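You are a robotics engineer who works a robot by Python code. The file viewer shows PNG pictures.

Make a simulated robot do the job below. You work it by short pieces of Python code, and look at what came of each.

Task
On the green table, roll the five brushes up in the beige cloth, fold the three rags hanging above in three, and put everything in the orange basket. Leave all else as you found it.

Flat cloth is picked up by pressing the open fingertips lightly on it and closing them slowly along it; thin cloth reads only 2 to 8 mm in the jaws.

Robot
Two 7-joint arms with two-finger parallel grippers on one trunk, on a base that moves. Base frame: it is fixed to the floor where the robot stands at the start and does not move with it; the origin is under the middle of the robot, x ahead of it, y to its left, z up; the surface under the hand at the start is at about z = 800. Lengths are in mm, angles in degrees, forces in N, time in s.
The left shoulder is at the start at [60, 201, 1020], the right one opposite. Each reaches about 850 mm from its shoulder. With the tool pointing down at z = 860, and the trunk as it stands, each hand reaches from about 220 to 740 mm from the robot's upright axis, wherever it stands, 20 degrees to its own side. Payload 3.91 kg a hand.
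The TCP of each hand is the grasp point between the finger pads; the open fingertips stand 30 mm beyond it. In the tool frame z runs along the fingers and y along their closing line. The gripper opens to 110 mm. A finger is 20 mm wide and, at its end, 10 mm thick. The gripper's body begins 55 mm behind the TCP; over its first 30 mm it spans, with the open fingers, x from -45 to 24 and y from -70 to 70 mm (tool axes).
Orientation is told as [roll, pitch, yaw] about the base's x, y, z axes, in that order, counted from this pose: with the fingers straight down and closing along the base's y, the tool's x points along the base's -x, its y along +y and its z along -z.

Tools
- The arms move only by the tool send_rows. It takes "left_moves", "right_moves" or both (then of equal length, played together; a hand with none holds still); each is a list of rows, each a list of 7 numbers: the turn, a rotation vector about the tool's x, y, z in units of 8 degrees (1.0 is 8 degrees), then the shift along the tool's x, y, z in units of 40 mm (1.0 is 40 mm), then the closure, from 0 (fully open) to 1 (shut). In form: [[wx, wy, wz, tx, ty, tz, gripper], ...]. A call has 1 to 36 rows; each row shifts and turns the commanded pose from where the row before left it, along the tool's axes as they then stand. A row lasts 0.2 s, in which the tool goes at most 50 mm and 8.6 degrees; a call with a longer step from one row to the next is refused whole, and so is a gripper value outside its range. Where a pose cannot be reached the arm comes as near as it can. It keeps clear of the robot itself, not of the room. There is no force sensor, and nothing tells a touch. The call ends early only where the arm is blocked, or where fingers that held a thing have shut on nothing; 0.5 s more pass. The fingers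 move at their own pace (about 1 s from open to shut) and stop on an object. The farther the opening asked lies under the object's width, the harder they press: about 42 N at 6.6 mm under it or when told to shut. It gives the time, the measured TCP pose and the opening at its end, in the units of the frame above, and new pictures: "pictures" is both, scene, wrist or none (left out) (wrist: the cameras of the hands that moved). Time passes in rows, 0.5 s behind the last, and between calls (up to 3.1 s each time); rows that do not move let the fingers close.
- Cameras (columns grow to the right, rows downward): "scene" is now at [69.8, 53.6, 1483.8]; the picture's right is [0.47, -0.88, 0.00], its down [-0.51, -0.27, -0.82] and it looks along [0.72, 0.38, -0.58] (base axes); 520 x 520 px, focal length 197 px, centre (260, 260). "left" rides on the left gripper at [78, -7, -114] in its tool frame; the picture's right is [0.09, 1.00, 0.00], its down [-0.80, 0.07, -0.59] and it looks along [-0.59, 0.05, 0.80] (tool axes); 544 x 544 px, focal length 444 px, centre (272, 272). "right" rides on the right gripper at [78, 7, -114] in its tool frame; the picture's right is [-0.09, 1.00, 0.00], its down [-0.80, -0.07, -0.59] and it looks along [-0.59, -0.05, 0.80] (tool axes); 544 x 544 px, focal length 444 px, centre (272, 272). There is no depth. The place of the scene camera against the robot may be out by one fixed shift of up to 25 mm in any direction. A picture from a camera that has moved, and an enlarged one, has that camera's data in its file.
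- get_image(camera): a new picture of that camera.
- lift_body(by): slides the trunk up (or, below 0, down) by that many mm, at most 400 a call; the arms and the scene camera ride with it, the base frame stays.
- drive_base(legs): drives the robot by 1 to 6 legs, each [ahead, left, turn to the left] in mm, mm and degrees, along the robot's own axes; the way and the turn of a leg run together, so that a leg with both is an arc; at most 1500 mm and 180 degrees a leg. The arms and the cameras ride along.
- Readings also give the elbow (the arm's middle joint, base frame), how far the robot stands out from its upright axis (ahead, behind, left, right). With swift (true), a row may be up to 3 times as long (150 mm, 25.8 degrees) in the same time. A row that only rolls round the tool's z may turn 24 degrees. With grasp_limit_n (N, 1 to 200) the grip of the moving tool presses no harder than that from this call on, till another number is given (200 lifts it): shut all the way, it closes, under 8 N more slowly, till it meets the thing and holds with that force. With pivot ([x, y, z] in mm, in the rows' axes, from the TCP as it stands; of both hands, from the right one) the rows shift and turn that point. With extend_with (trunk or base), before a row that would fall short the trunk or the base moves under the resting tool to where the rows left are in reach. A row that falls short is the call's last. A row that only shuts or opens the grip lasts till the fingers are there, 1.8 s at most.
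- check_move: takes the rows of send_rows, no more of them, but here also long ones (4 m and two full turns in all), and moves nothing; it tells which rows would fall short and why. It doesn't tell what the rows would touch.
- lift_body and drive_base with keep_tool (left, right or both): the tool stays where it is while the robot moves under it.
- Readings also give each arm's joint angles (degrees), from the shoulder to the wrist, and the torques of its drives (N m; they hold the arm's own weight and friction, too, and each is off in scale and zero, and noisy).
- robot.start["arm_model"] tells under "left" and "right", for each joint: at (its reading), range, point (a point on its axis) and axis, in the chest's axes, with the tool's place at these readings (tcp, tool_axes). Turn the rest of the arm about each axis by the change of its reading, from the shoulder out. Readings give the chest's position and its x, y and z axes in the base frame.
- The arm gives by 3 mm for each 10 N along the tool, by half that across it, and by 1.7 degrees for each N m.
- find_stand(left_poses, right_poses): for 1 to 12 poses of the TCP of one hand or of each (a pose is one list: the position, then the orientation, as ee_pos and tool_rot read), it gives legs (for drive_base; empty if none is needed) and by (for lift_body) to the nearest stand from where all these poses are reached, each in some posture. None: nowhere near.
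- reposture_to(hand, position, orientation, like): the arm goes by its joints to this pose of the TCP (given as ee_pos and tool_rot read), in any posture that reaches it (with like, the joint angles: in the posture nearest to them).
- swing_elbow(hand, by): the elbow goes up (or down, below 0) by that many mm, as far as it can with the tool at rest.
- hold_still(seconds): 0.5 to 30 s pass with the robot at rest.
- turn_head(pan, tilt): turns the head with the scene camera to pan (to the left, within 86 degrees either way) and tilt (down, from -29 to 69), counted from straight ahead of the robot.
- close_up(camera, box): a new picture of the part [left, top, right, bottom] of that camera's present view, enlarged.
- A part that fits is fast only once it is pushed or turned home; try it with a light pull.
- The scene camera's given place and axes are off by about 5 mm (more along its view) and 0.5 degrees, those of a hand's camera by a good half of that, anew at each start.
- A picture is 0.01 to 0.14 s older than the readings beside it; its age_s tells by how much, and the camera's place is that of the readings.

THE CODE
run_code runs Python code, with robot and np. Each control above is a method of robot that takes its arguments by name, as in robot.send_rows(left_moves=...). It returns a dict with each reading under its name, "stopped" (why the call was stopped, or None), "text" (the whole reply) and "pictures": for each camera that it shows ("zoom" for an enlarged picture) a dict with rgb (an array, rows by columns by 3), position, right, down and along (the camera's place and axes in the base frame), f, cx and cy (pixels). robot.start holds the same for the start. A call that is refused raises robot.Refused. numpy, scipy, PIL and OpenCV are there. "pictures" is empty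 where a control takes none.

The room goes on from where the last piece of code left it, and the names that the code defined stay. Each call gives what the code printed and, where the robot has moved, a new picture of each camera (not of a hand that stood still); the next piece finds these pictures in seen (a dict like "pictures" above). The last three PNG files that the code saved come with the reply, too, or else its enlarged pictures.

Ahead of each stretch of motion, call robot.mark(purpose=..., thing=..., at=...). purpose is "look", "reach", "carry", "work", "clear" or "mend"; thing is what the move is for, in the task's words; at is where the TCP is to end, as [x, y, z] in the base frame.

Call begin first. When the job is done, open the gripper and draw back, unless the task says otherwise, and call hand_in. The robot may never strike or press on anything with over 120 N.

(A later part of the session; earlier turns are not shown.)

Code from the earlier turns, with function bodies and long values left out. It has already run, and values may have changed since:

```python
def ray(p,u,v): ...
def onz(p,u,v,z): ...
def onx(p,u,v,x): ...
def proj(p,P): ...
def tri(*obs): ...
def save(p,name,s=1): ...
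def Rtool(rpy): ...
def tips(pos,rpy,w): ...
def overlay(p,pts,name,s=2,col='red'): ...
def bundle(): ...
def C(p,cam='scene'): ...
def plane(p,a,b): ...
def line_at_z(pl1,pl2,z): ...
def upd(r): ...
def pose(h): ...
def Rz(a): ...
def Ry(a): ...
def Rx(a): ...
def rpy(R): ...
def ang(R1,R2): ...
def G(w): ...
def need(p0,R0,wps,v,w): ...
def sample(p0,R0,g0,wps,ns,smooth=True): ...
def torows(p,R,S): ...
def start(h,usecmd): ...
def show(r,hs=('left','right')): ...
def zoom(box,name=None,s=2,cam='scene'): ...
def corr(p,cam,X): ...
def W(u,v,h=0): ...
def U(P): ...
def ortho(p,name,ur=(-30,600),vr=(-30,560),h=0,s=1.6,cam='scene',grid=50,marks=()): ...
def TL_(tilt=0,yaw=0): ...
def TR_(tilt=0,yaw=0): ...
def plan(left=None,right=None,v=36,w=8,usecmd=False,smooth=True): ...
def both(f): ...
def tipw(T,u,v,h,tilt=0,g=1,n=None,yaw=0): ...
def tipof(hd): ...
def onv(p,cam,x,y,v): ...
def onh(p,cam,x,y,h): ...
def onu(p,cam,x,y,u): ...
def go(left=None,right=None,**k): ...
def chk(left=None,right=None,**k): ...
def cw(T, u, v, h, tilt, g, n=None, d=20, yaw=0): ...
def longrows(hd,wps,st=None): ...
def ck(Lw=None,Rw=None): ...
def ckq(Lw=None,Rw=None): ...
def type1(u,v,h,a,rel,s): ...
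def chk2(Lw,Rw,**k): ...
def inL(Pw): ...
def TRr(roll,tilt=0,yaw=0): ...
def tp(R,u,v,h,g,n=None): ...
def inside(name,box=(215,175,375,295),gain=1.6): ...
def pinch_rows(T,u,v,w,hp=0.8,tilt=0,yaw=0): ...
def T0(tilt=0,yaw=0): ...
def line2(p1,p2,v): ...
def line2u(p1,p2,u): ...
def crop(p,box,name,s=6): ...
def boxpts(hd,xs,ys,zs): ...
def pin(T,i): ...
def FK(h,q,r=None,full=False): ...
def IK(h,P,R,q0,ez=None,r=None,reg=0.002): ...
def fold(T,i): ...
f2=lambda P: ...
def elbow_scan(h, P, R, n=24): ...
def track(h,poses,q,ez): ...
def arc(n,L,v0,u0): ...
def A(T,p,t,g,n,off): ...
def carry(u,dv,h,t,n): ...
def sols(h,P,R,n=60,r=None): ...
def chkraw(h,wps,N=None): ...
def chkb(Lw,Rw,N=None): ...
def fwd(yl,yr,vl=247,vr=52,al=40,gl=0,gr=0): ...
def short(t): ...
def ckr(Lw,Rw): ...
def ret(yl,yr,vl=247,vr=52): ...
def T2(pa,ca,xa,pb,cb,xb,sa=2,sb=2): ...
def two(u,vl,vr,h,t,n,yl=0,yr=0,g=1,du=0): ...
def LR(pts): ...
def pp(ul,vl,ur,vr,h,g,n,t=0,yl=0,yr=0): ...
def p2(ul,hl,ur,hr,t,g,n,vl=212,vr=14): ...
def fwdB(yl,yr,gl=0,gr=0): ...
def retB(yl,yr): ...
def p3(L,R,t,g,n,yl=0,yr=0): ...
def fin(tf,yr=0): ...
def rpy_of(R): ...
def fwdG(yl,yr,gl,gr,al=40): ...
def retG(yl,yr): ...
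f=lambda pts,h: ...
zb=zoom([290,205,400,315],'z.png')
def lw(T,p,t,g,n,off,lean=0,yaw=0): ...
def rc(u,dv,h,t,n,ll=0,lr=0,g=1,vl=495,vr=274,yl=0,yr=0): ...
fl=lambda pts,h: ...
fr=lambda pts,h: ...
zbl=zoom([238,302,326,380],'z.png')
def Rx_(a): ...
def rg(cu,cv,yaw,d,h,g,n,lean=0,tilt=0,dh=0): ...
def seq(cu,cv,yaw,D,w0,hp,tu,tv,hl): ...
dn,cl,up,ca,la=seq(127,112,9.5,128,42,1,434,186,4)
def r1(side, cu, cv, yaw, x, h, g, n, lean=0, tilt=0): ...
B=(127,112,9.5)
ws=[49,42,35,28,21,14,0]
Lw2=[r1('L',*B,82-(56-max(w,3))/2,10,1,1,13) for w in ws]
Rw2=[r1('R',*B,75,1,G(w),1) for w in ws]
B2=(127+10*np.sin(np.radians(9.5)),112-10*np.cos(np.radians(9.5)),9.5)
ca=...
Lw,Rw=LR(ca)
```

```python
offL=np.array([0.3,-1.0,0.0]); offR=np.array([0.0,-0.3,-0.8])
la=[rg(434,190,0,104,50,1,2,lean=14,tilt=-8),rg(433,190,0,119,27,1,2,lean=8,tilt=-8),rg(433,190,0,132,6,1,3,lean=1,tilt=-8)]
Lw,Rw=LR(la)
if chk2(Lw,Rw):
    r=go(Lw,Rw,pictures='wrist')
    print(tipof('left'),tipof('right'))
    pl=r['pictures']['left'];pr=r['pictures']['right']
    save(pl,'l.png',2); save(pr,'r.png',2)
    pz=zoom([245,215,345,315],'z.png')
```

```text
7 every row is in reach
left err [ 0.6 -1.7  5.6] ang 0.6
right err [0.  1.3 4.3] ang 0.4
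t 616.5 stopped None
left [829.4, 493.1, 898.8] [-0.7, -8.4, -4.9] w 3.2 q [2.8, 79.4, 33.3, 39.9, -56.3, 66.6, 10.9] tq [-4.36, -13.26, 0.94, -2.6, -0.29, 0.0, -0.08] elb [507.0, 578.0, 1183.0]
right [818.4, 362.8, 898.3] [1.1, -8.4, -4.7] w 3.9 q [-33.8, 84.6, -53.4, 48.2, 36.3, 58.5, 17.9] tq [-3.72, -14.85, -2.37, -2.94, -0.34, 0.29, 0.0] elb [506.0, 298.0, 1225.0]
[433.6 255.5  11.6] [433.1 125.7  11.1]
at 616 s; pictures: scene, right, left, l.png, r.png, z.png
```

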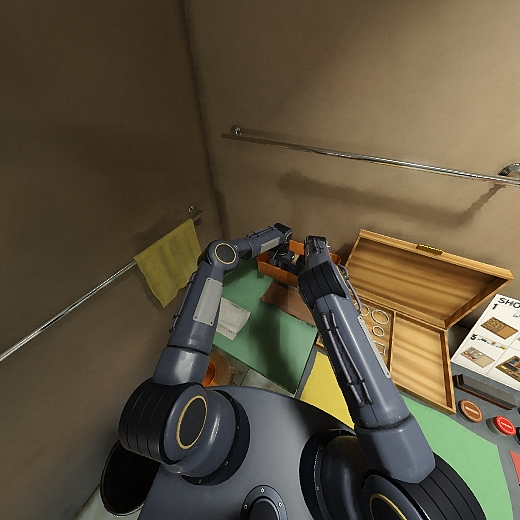

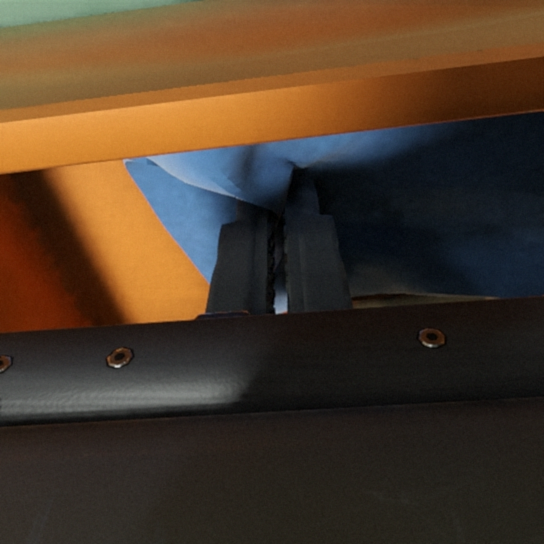

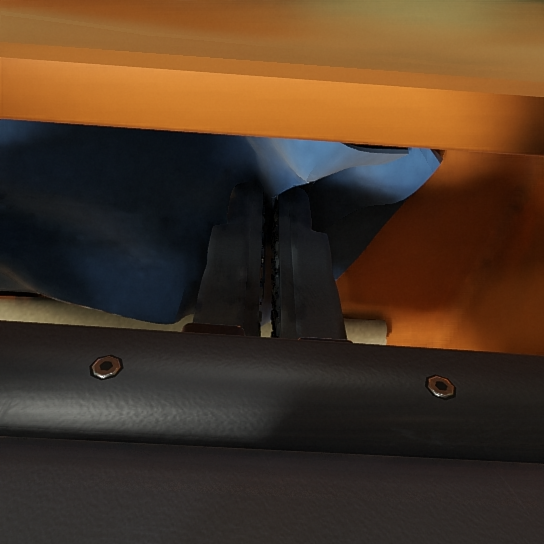

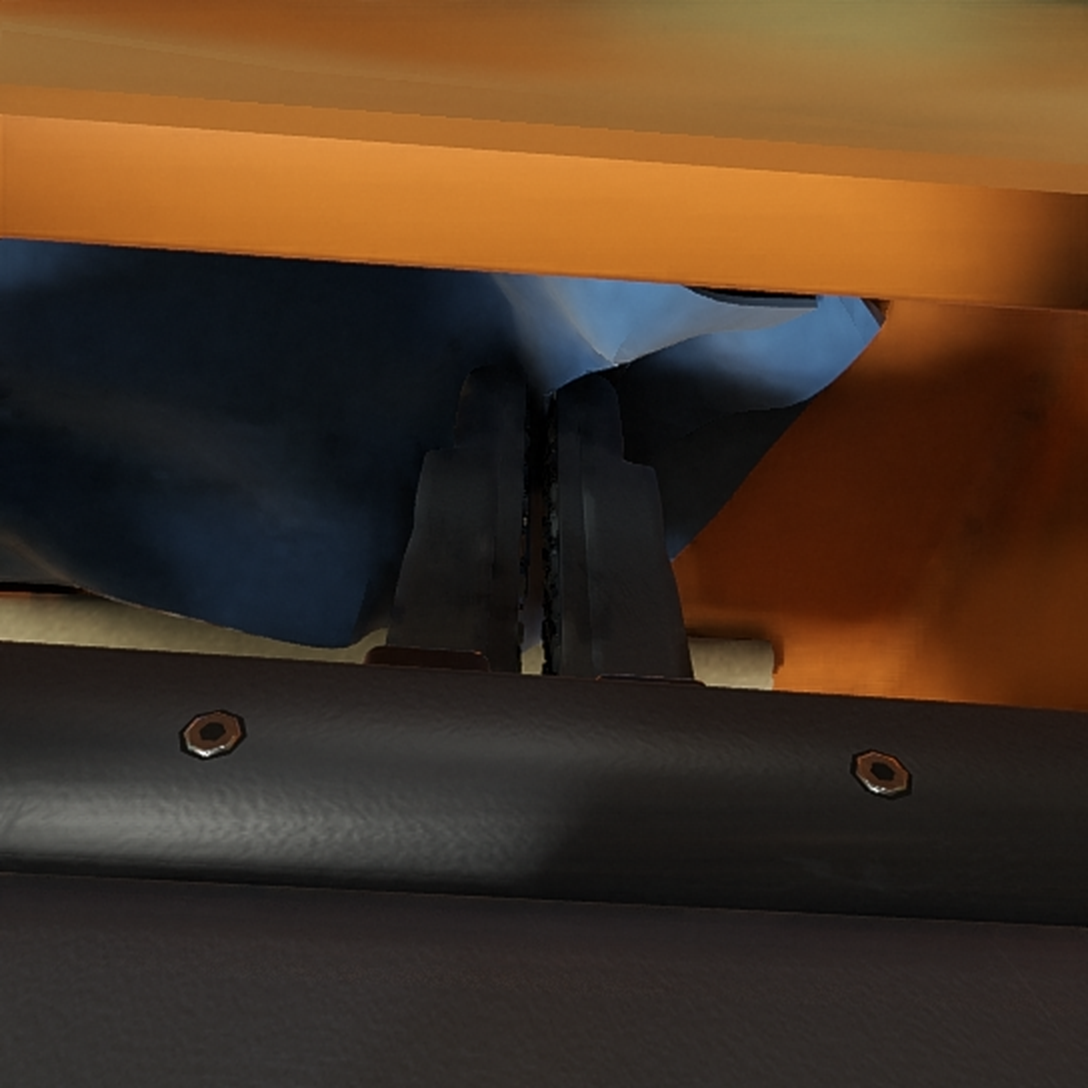

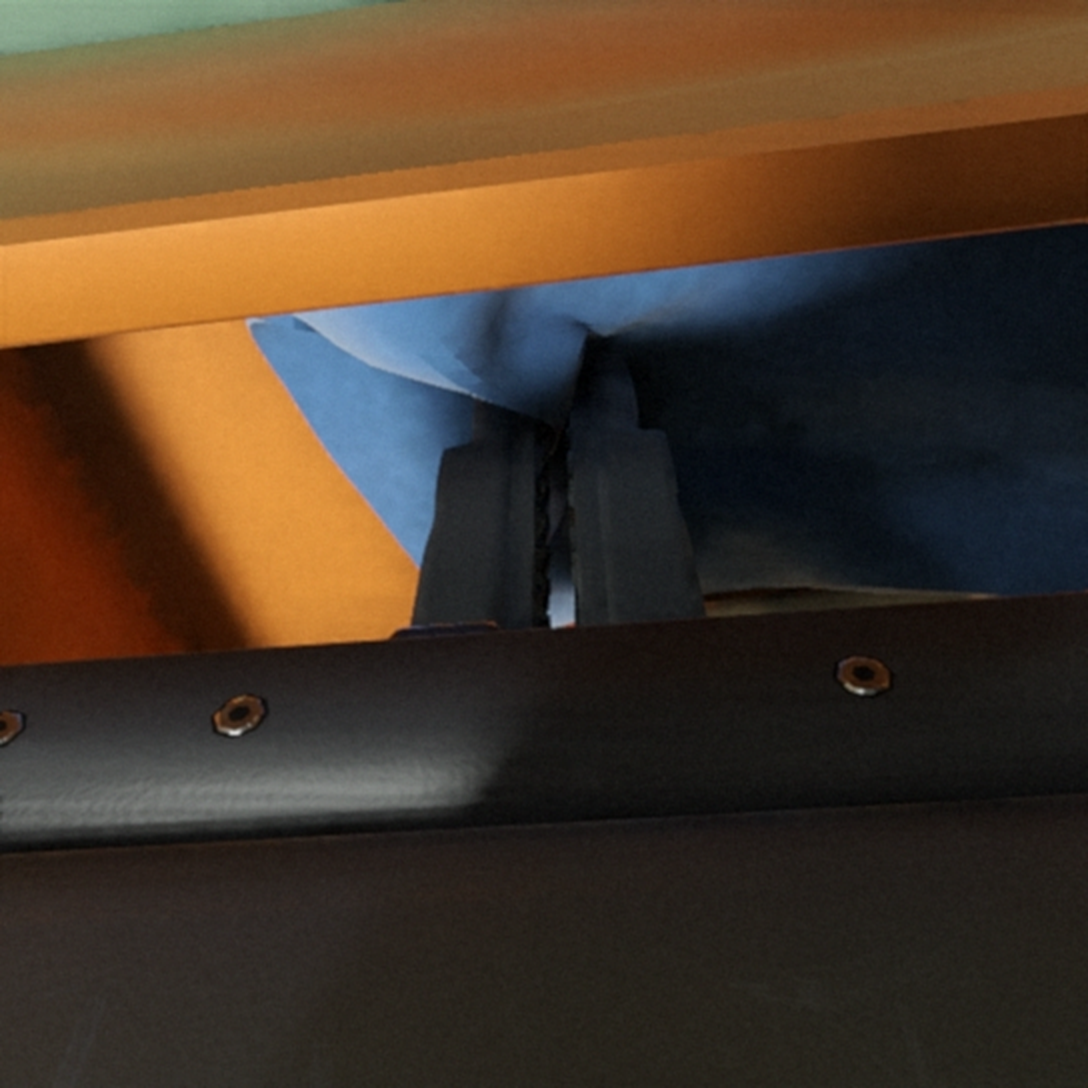

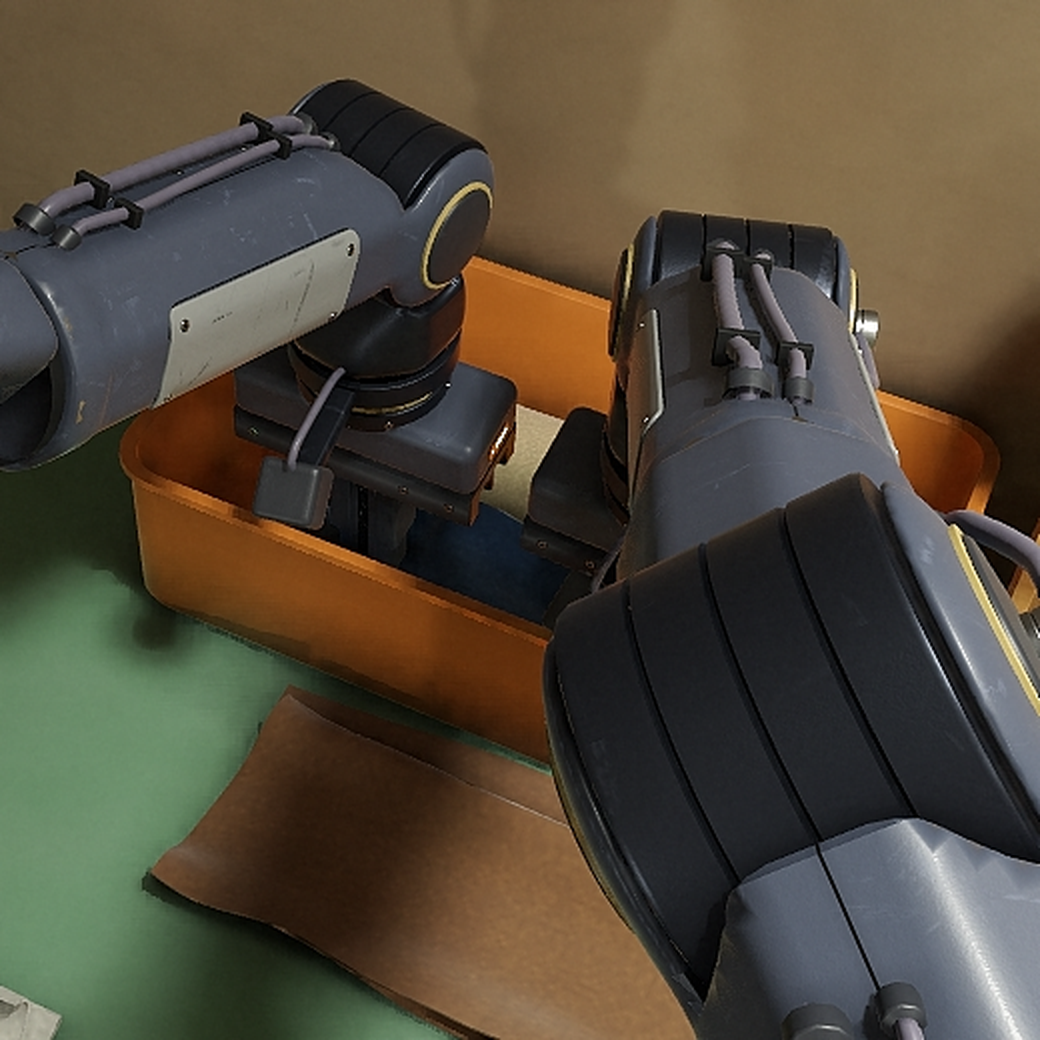

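```python
K=(433,190,0)
Lw=[r1('L',*K,69,8.5,G(14),2,0,-8),r1('L',*K,87,8.5,G(46),4,0,-8),r1('L',*K,87,8.5,G(46),1,0,-8)]
Rw=[r1('R',*K,69,8.5,G(14),2,0,-8),r1('R',*K,93,8.5,G(58),4,0,-8),r1('R',*K,93,8.5,G(58),1,0,-8)]
Lw2=[r1('L',*K,87,24,G(46),2,0,-8),r1('L',430,190,0,87,110,G(50),3,0,-8)]
Rw2=[r1('R',*K,93,24,G(58),2,0,-8),r1('R',430,190,0,93,110,G(56),3,0,-8)]
if chk2(Lw+Lw2,Rw+Rw2):
    robot.mark(purpose='work',thing='blue rag',at=[float(x) for x in Lw[-1][0]])
    r=go(Lw,Rw); print(tipof('left'),tipof('right'))
    robot.mark(purpose='clear',thing='blue rag',at=[float(x) for x in Lw2[-1][0]])
    r=go(Lw2,Rw2,pictures='wrist')
    pl=r['pictures']['left'];pr=r['pictures']['right']
    save(pl,'l.png',2); save(pr,'r.png',2)
    pz=zoom([245,215,345,315],'z.png')
```

```text
12 every row is in reach
left err [ 0.4 -2.6  2.5] ang 0.2
right err [0.6 0.6 1. ] ang 0.2
t 617.9 stopped None
left [830.8, 512.6, 898.2] [0.0, -8.1, -4.4] w 45.1 q [3.8, 79.1, 32.7, 39.0, -56.1, 67.1, 9.5] tq [-3.88, -17.21, 1.08, -3.29, -0.49, 0.09, -0.07] elb [506.0, 584.0, 1182.0]
right [816.8, 335.7, 897.5] [0.2, -8.0, -4.7] w 58.4 q [-33.5, 82.3, -53.1, 52.9, 35.6, 56.8, 14.9] tq [-5.48, -18.74, -2.91, -4.06, -0.23, -0.08, -0.08] elb [507.0, 292.0, 1236.0]
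[433.3 275.4  11. ] [433.5  98.   10.3]
left err [ 0.2 -0.8 -0. ] ang 0.2
right err [ 0.2 -0.3 -0.2] ang 0.1
t 619.7 stopped None
left [827.6, 514.7, 997.2] [0.0, -7.9, -4.4] w 50.6 q [1.7, 71.0, 36.4, 38.7, -55.2, 76.9, 8.9] tq [-7.23, -19.81, 3.04, -3.72, 0.01, -0.19, 0.02] elb [493.0, 586.0, 1231.0]
right [813.5, 335.0, 997.8] [-0.1, -7.9, -4.6] w 55.2 q [-37.9, 74.2, -57.9, 52.8, 34.3, 66.9, 15.0] tq [-6.41, -18.76, -3.18, -5.78, 0.0, -0.23, -0.02] elb [485.0, 286.0, 1285.0]
at 620 s; pictures: scene, right, left, l.png, r.png, z.png
```

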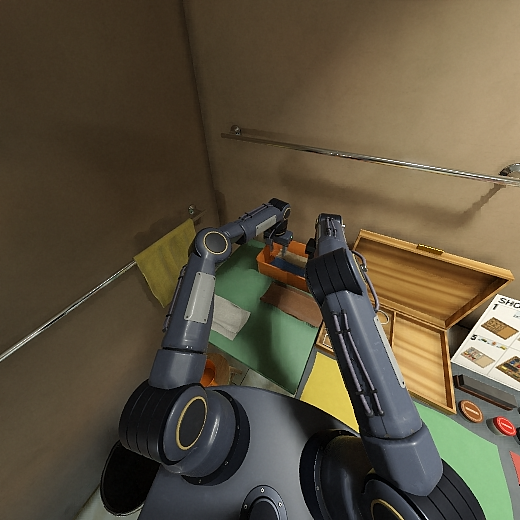

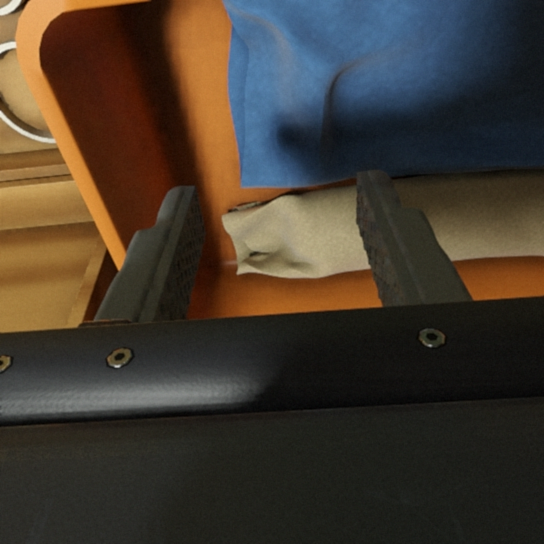

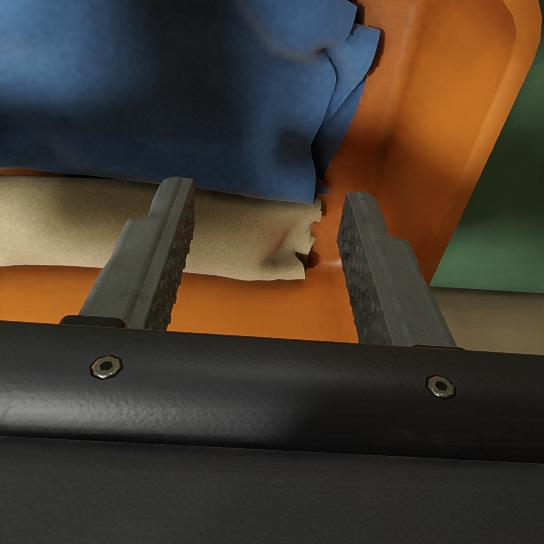

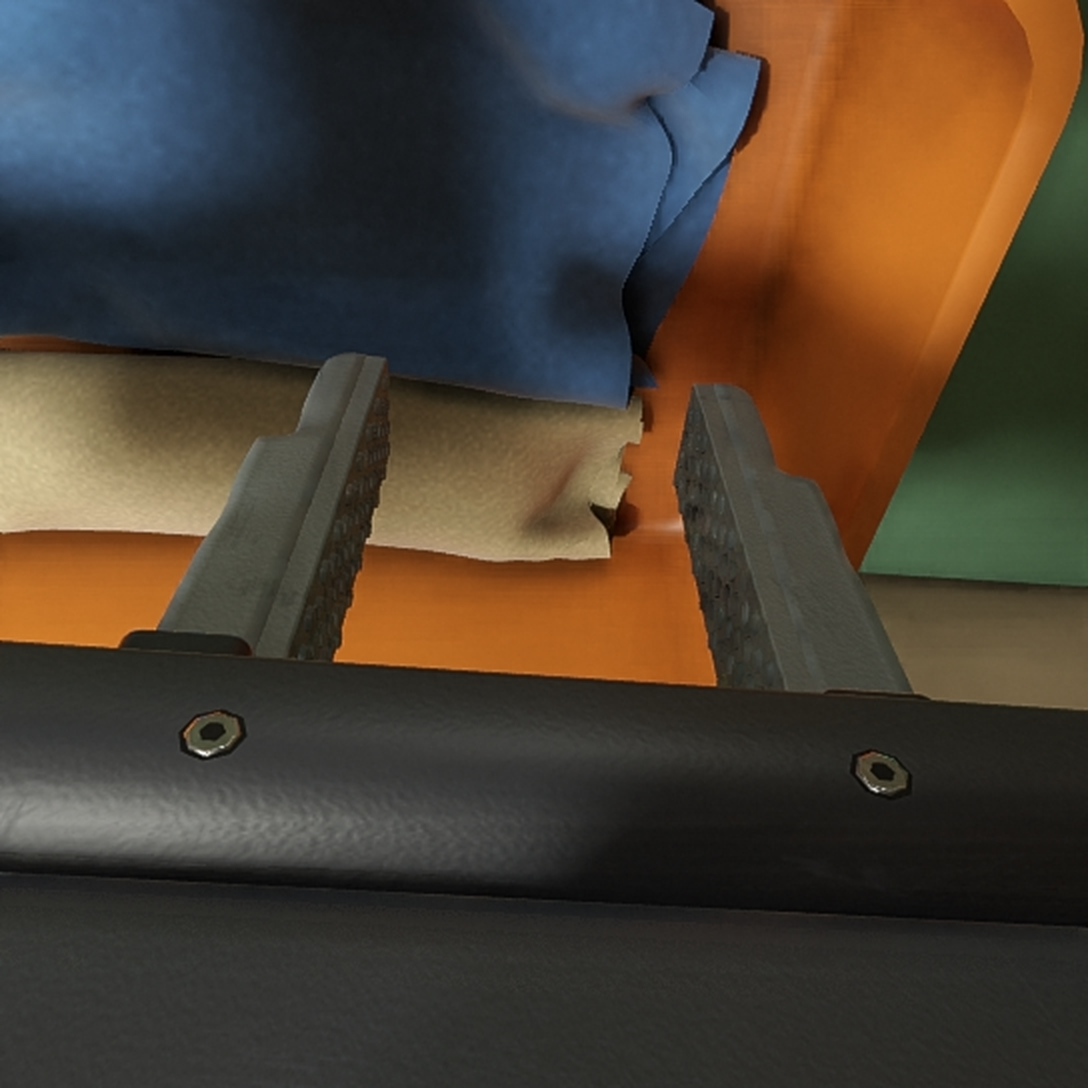

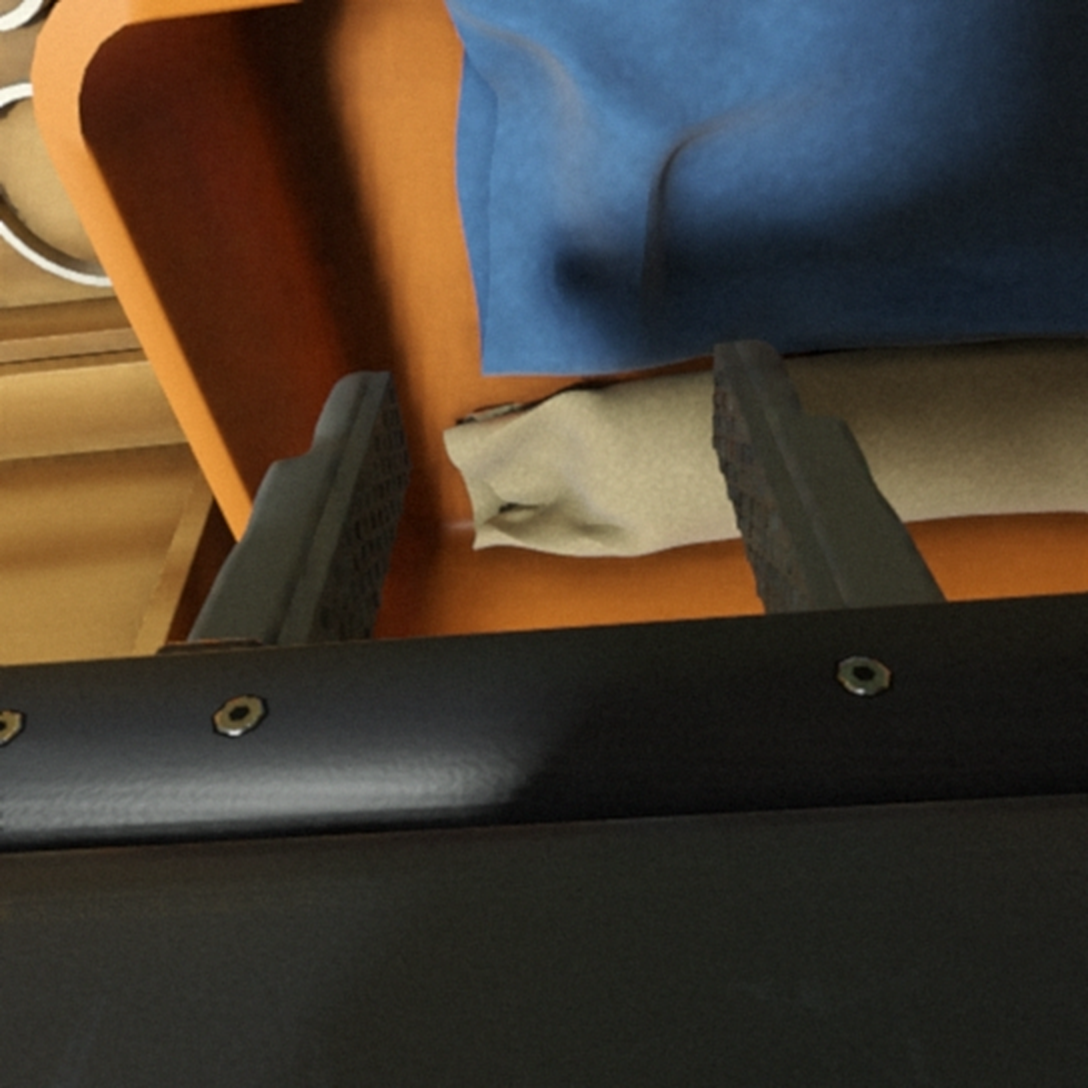

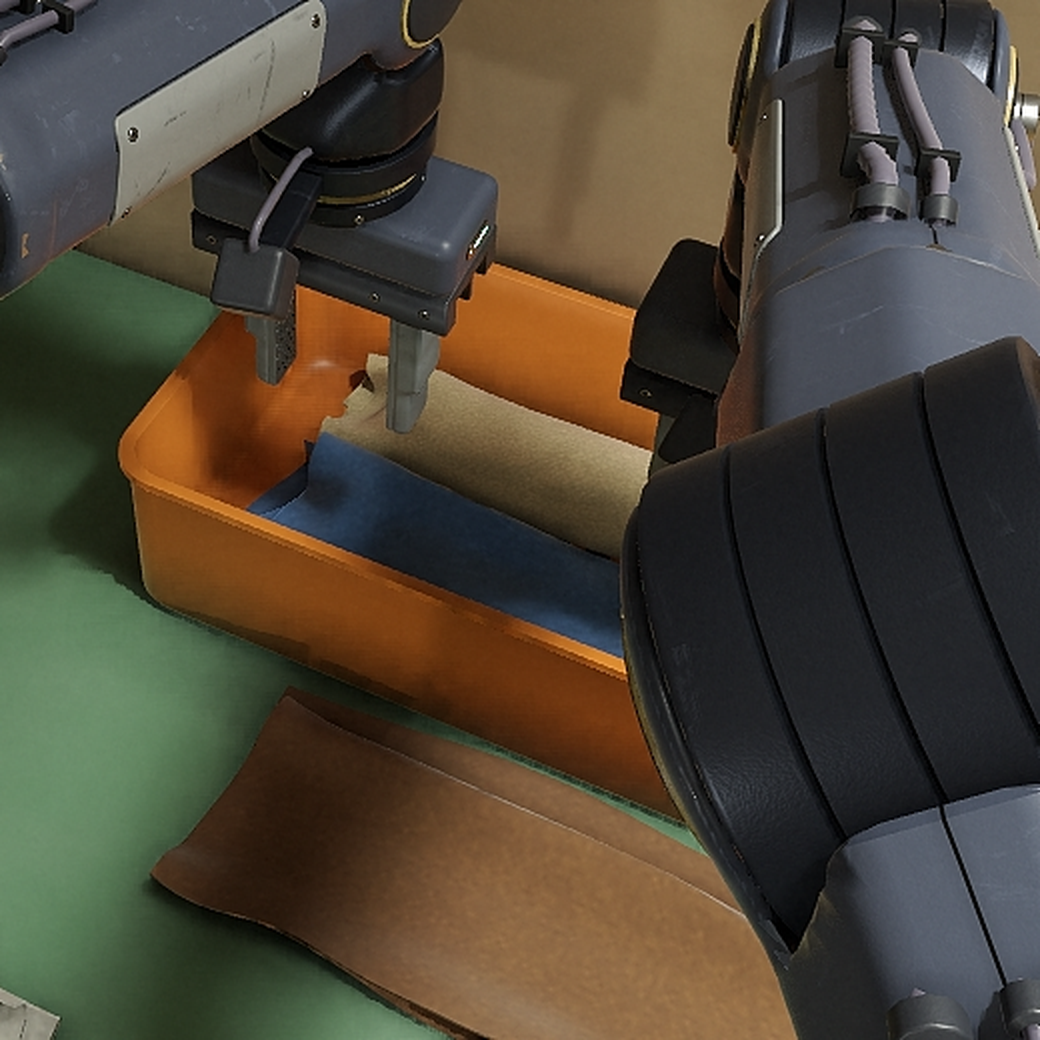

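```python
print('blue L',fl([(628,407),(625,290),(670,160),(712,10),(760,58),(655,388),(300,362),(10,335)],10))
print('blue R',fr([(482,374),(458,150),(465,50),(690,145),(645,290),(1080,335)],10))
zbr=zoom([250,270,335,335],'z.png')
zq=dict(zbl); 
o1=ortho(zb,None,ur=(210,380),vr=(-20,280),h=6,s=3.4,grid=20)
ortho(zbr,'o.png',ur=(210,380),vr=(-20,280),h=6,s=3.4,grid=20);
```

```text
blue L [[495.0, 309.0], [456.0, 302.0], [420.0, 308.0], [387.0, 311.0], [395.0, 324.0], [487.0, 316.0], [489.0, 210.0], [488.0, 127.0]]
blue R [[487.0, 72.0], [420.0, 75.0], [397.0, 80.0], [424.0, 134.0], [464.0, 122.0], [491.0, 251.0]]
at 620 s; pictures: z.png, o.png
```

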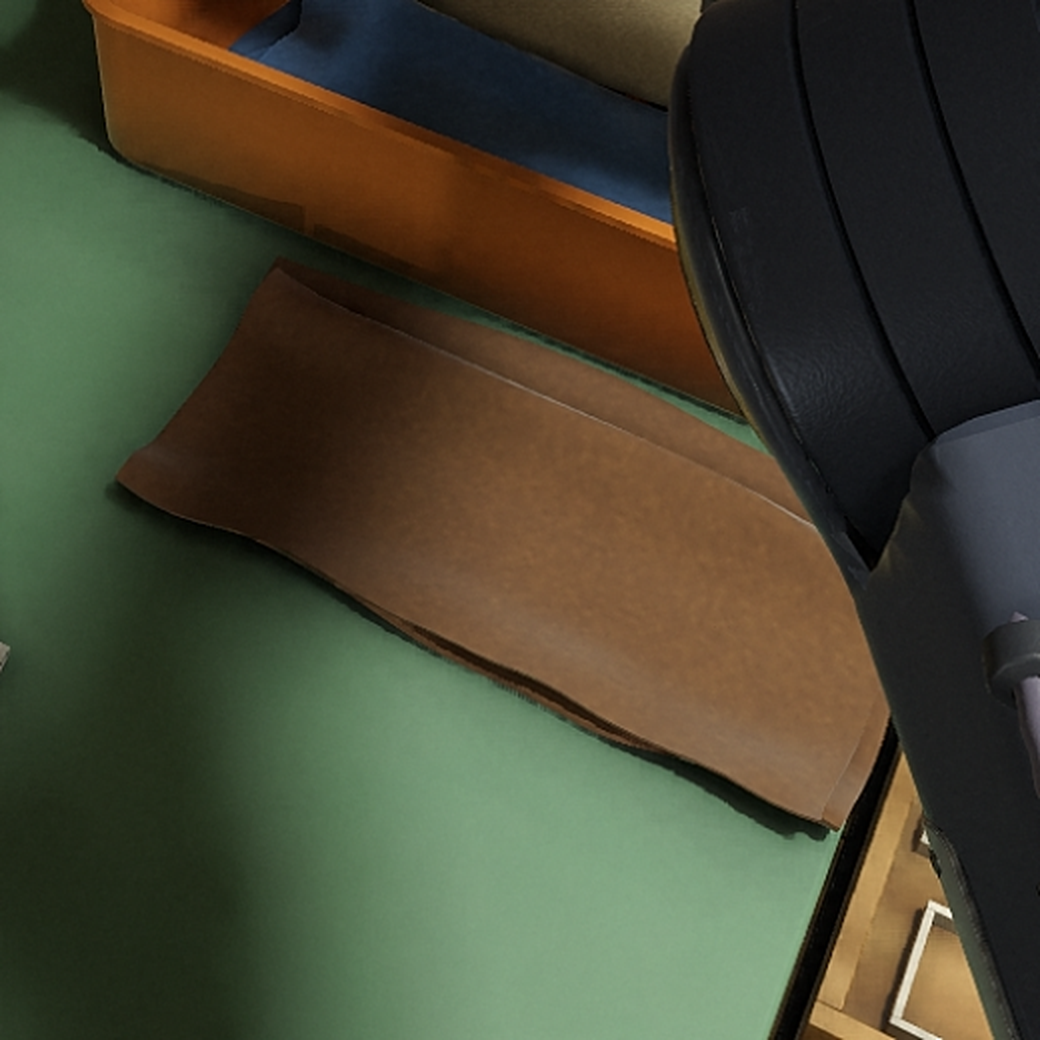

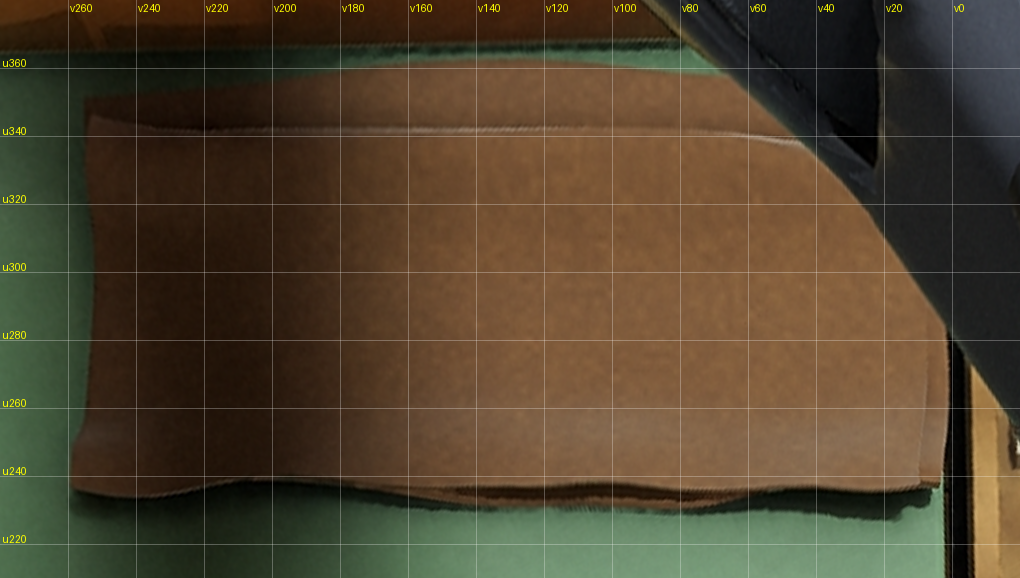

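```python
offL=np.array([1.0,-1.2,0.8]); offR=np.array([0.0,-0.5,-0.5])
K=(296,127,0); D=126; w0=50
ap=[rg(385,172,0,178,113,G(w0),2,tilt=-6),rg(322,139,0,176,98,G(w0),2,tilt=-2),rg(*K,D+w0,30,G(w0),3),rg(*K,D+w0,10,G(w0),1),rg(*K,D+w0,1,G(w0),2)]
cl=[rg(*K,D+max(w,4),1,G(w),1) for w in (44,38,32,26,20,14,7,0)]+[rg(*K,D+4,1,1,1)]
if chk2(*LR(ap+cl)):
    Lw,Rw=LR(ap)
    robot.mark(purpose='reach',thing='brown rag',at=[float(x) for x in Lw[-1][0]])
    r=go(Lw,Rw,pictures='wrist'); print(tipof('left'),tipof('right'))
    pl=r['pictures']['left'];pr=r['pictures']['right']
    save(pl,'l.png',2); save(pr,'r.png',2)
```

```text
19 every row is in reach
left err [ 0.3 -0.8  5.3] ang 0.7
right err [ 0.3 -0.3  4.1] ang 0.5
t 622.0 stopped None
left [692.7, 463.5, 893.0] [0.6, -0.3, -4.7] w 50.6 q [7.7, 65.1, 31.3, 78.4, -59.0, 61.0, 32.1] tq [-4.41, -10.48, 1.39, -2.11, 0.07, -0.33, -0.1] elb [471.0, 623.0, 1250.0]
right [679.5, 287.8, 893.1] [-0.3, -0.4, -4.6] w 50.4 q [-44.5, 69.8, -49.5, 89.1, 38.3, 45.4, 3.7] tq [-3.82, -10.49, -1.12, -2.5, 0.18, 0.08, -0.01] elb [453.0, 293.0, 1316.0]
[295.5 215.7   5.5] [296.5  39.    5.6]
at 622 s; pictures: scene, right, left, l.png, r.png
```

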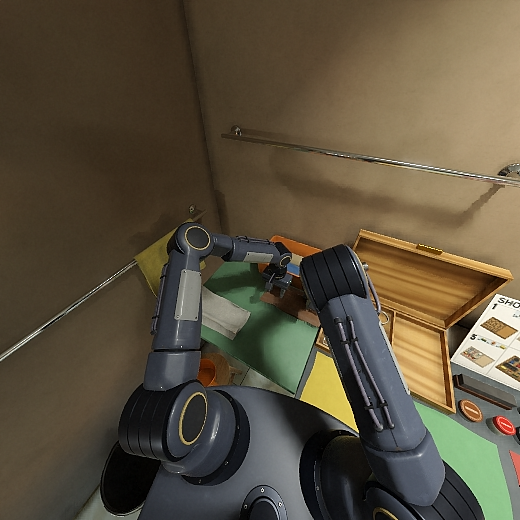

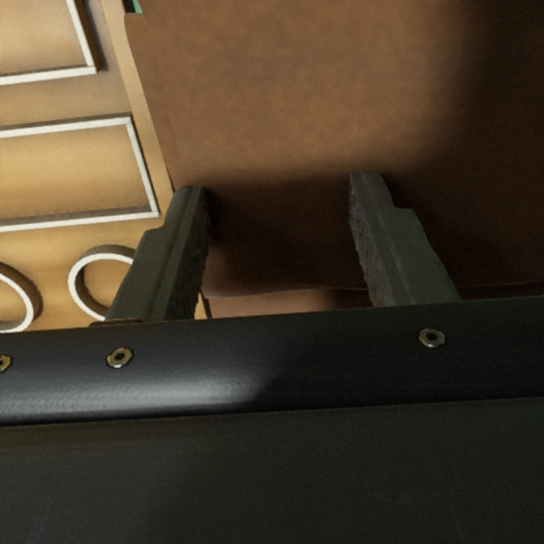

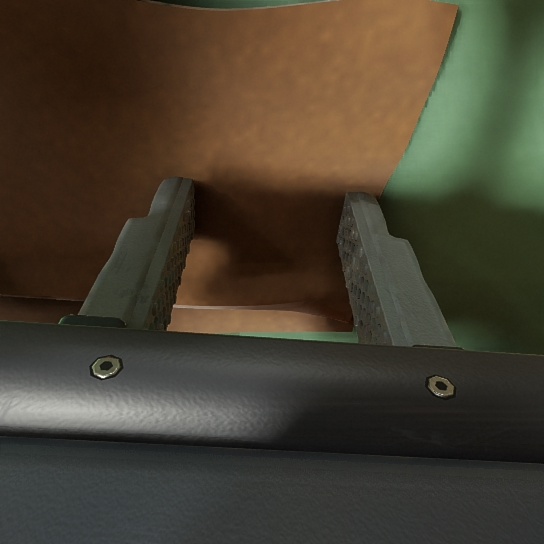

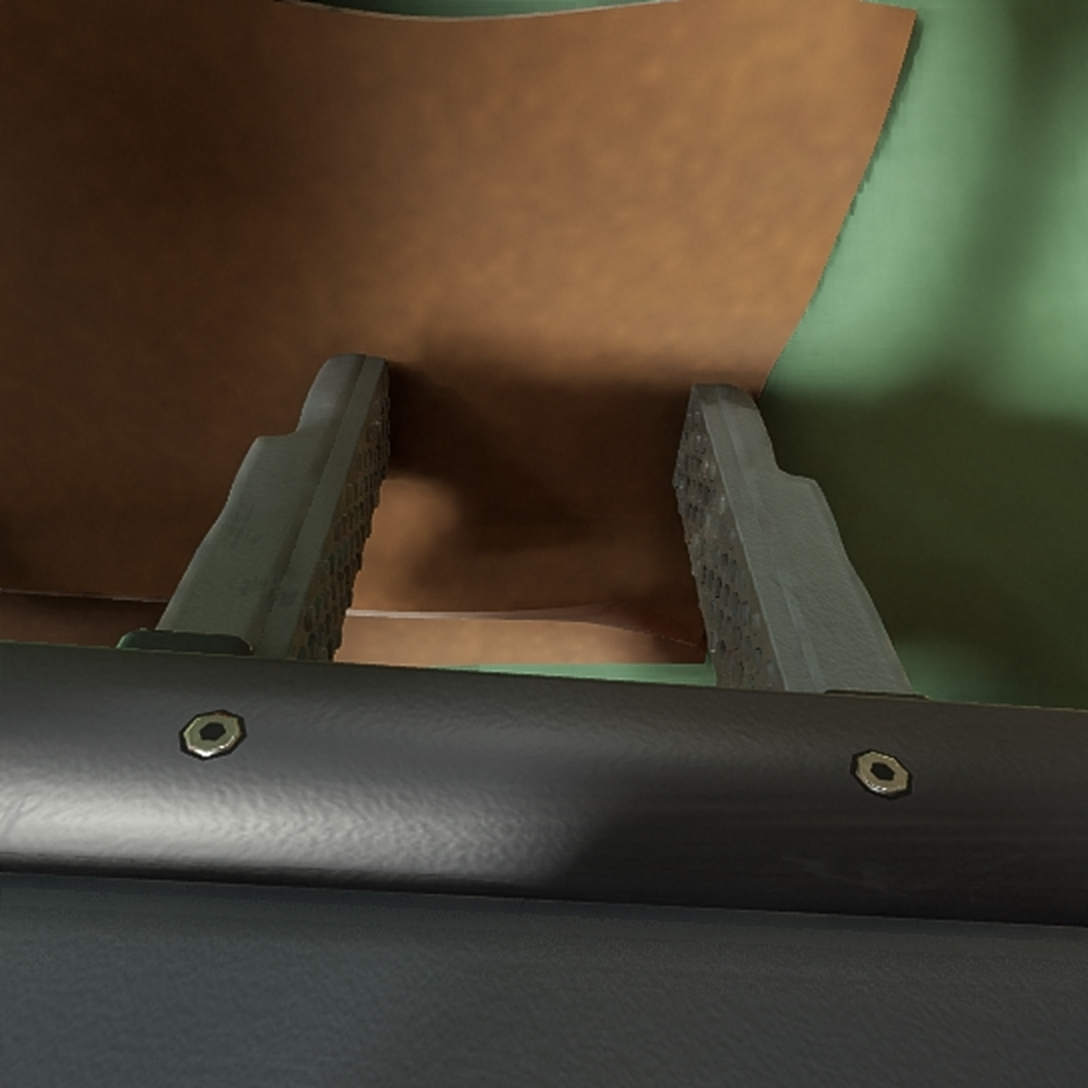

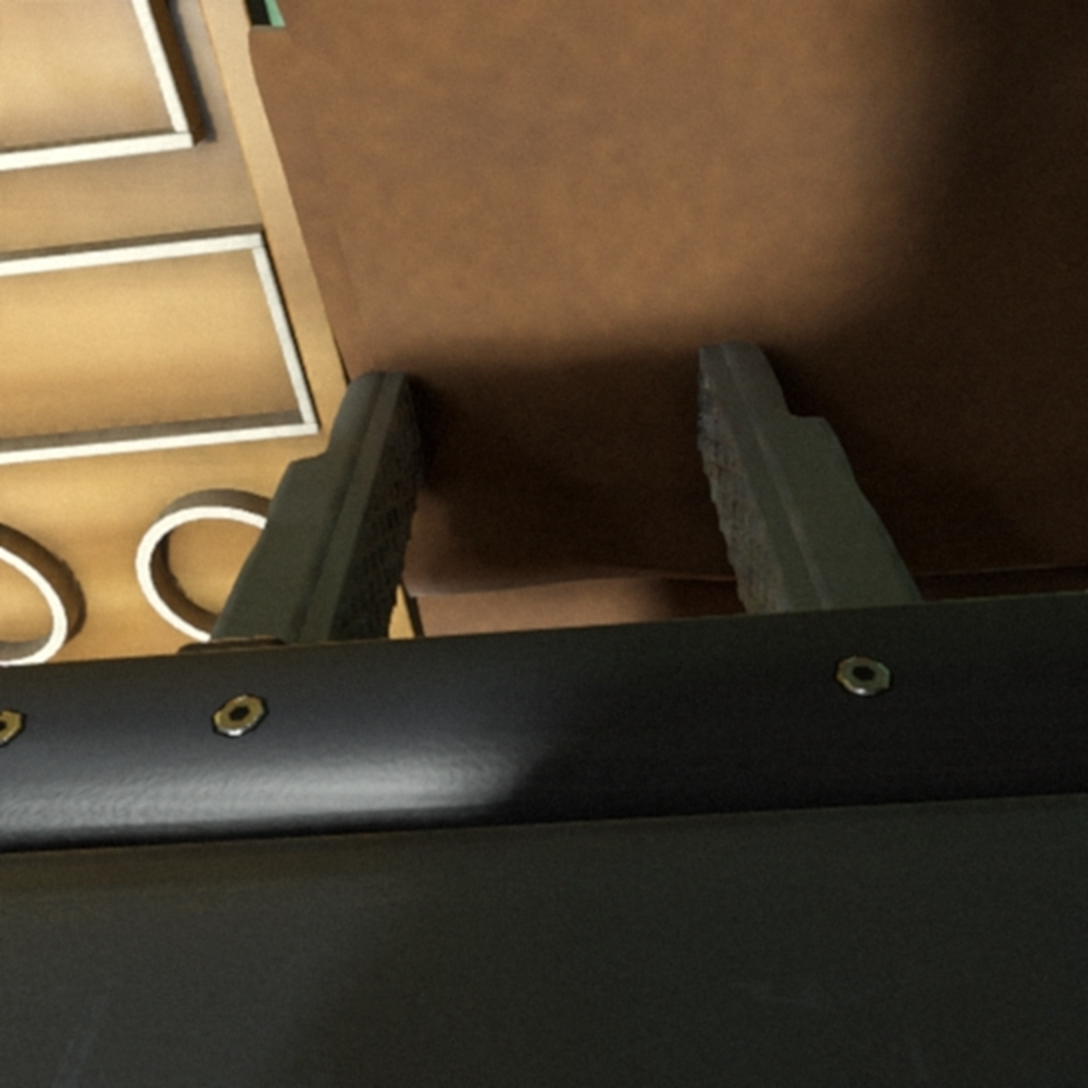

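```python
Lw,Rw=LR(cl)
r=go(Lw,Rw,pictures='wrist',grasp_limit_n=25); print(tipof('left'),tipof('right'))
pl=r['pictures']['left'];pr=r['pictures']['right']
save(pl,'l.png',2); save(pr,'r.png',2)
pz=zoom([245,255,335,345],'z.png')
```

```text
left err [1.1 0.5 5.6] ang 0.4
right err [0.8 0.5 4. ] ang 0.6
t 624.9 stopped None
left [691.6, 441.9, 893.3] [0.3, -0.2, -4.7] w 11.3 q [5.2, 65.9, 31.1, 78.3, -58.6, 61.0, 34.2] tq [-5.32, -10.06, 2.77, -0.57, 0.6, -0.51, -0.03] elb [476.0, 610.0, 1251.0]
right [681.9, 311.6, 893.0] [-0.3, -0.4, -4.3] w 2.3 q [-46.2, 72.2, -50.2, 85.9, 39.5, 47.7, 6.0] tq [-3.27, -11.61, -0.78, -1.81, 0.26, 0.06, -0.03] elb [447.0, 306.0, 1307.0]
[296.1 193.9   5.8] [297.   62.9   5.5]
at 625 s; pictures: scene, right, left, l.png, r.png, z.png
```

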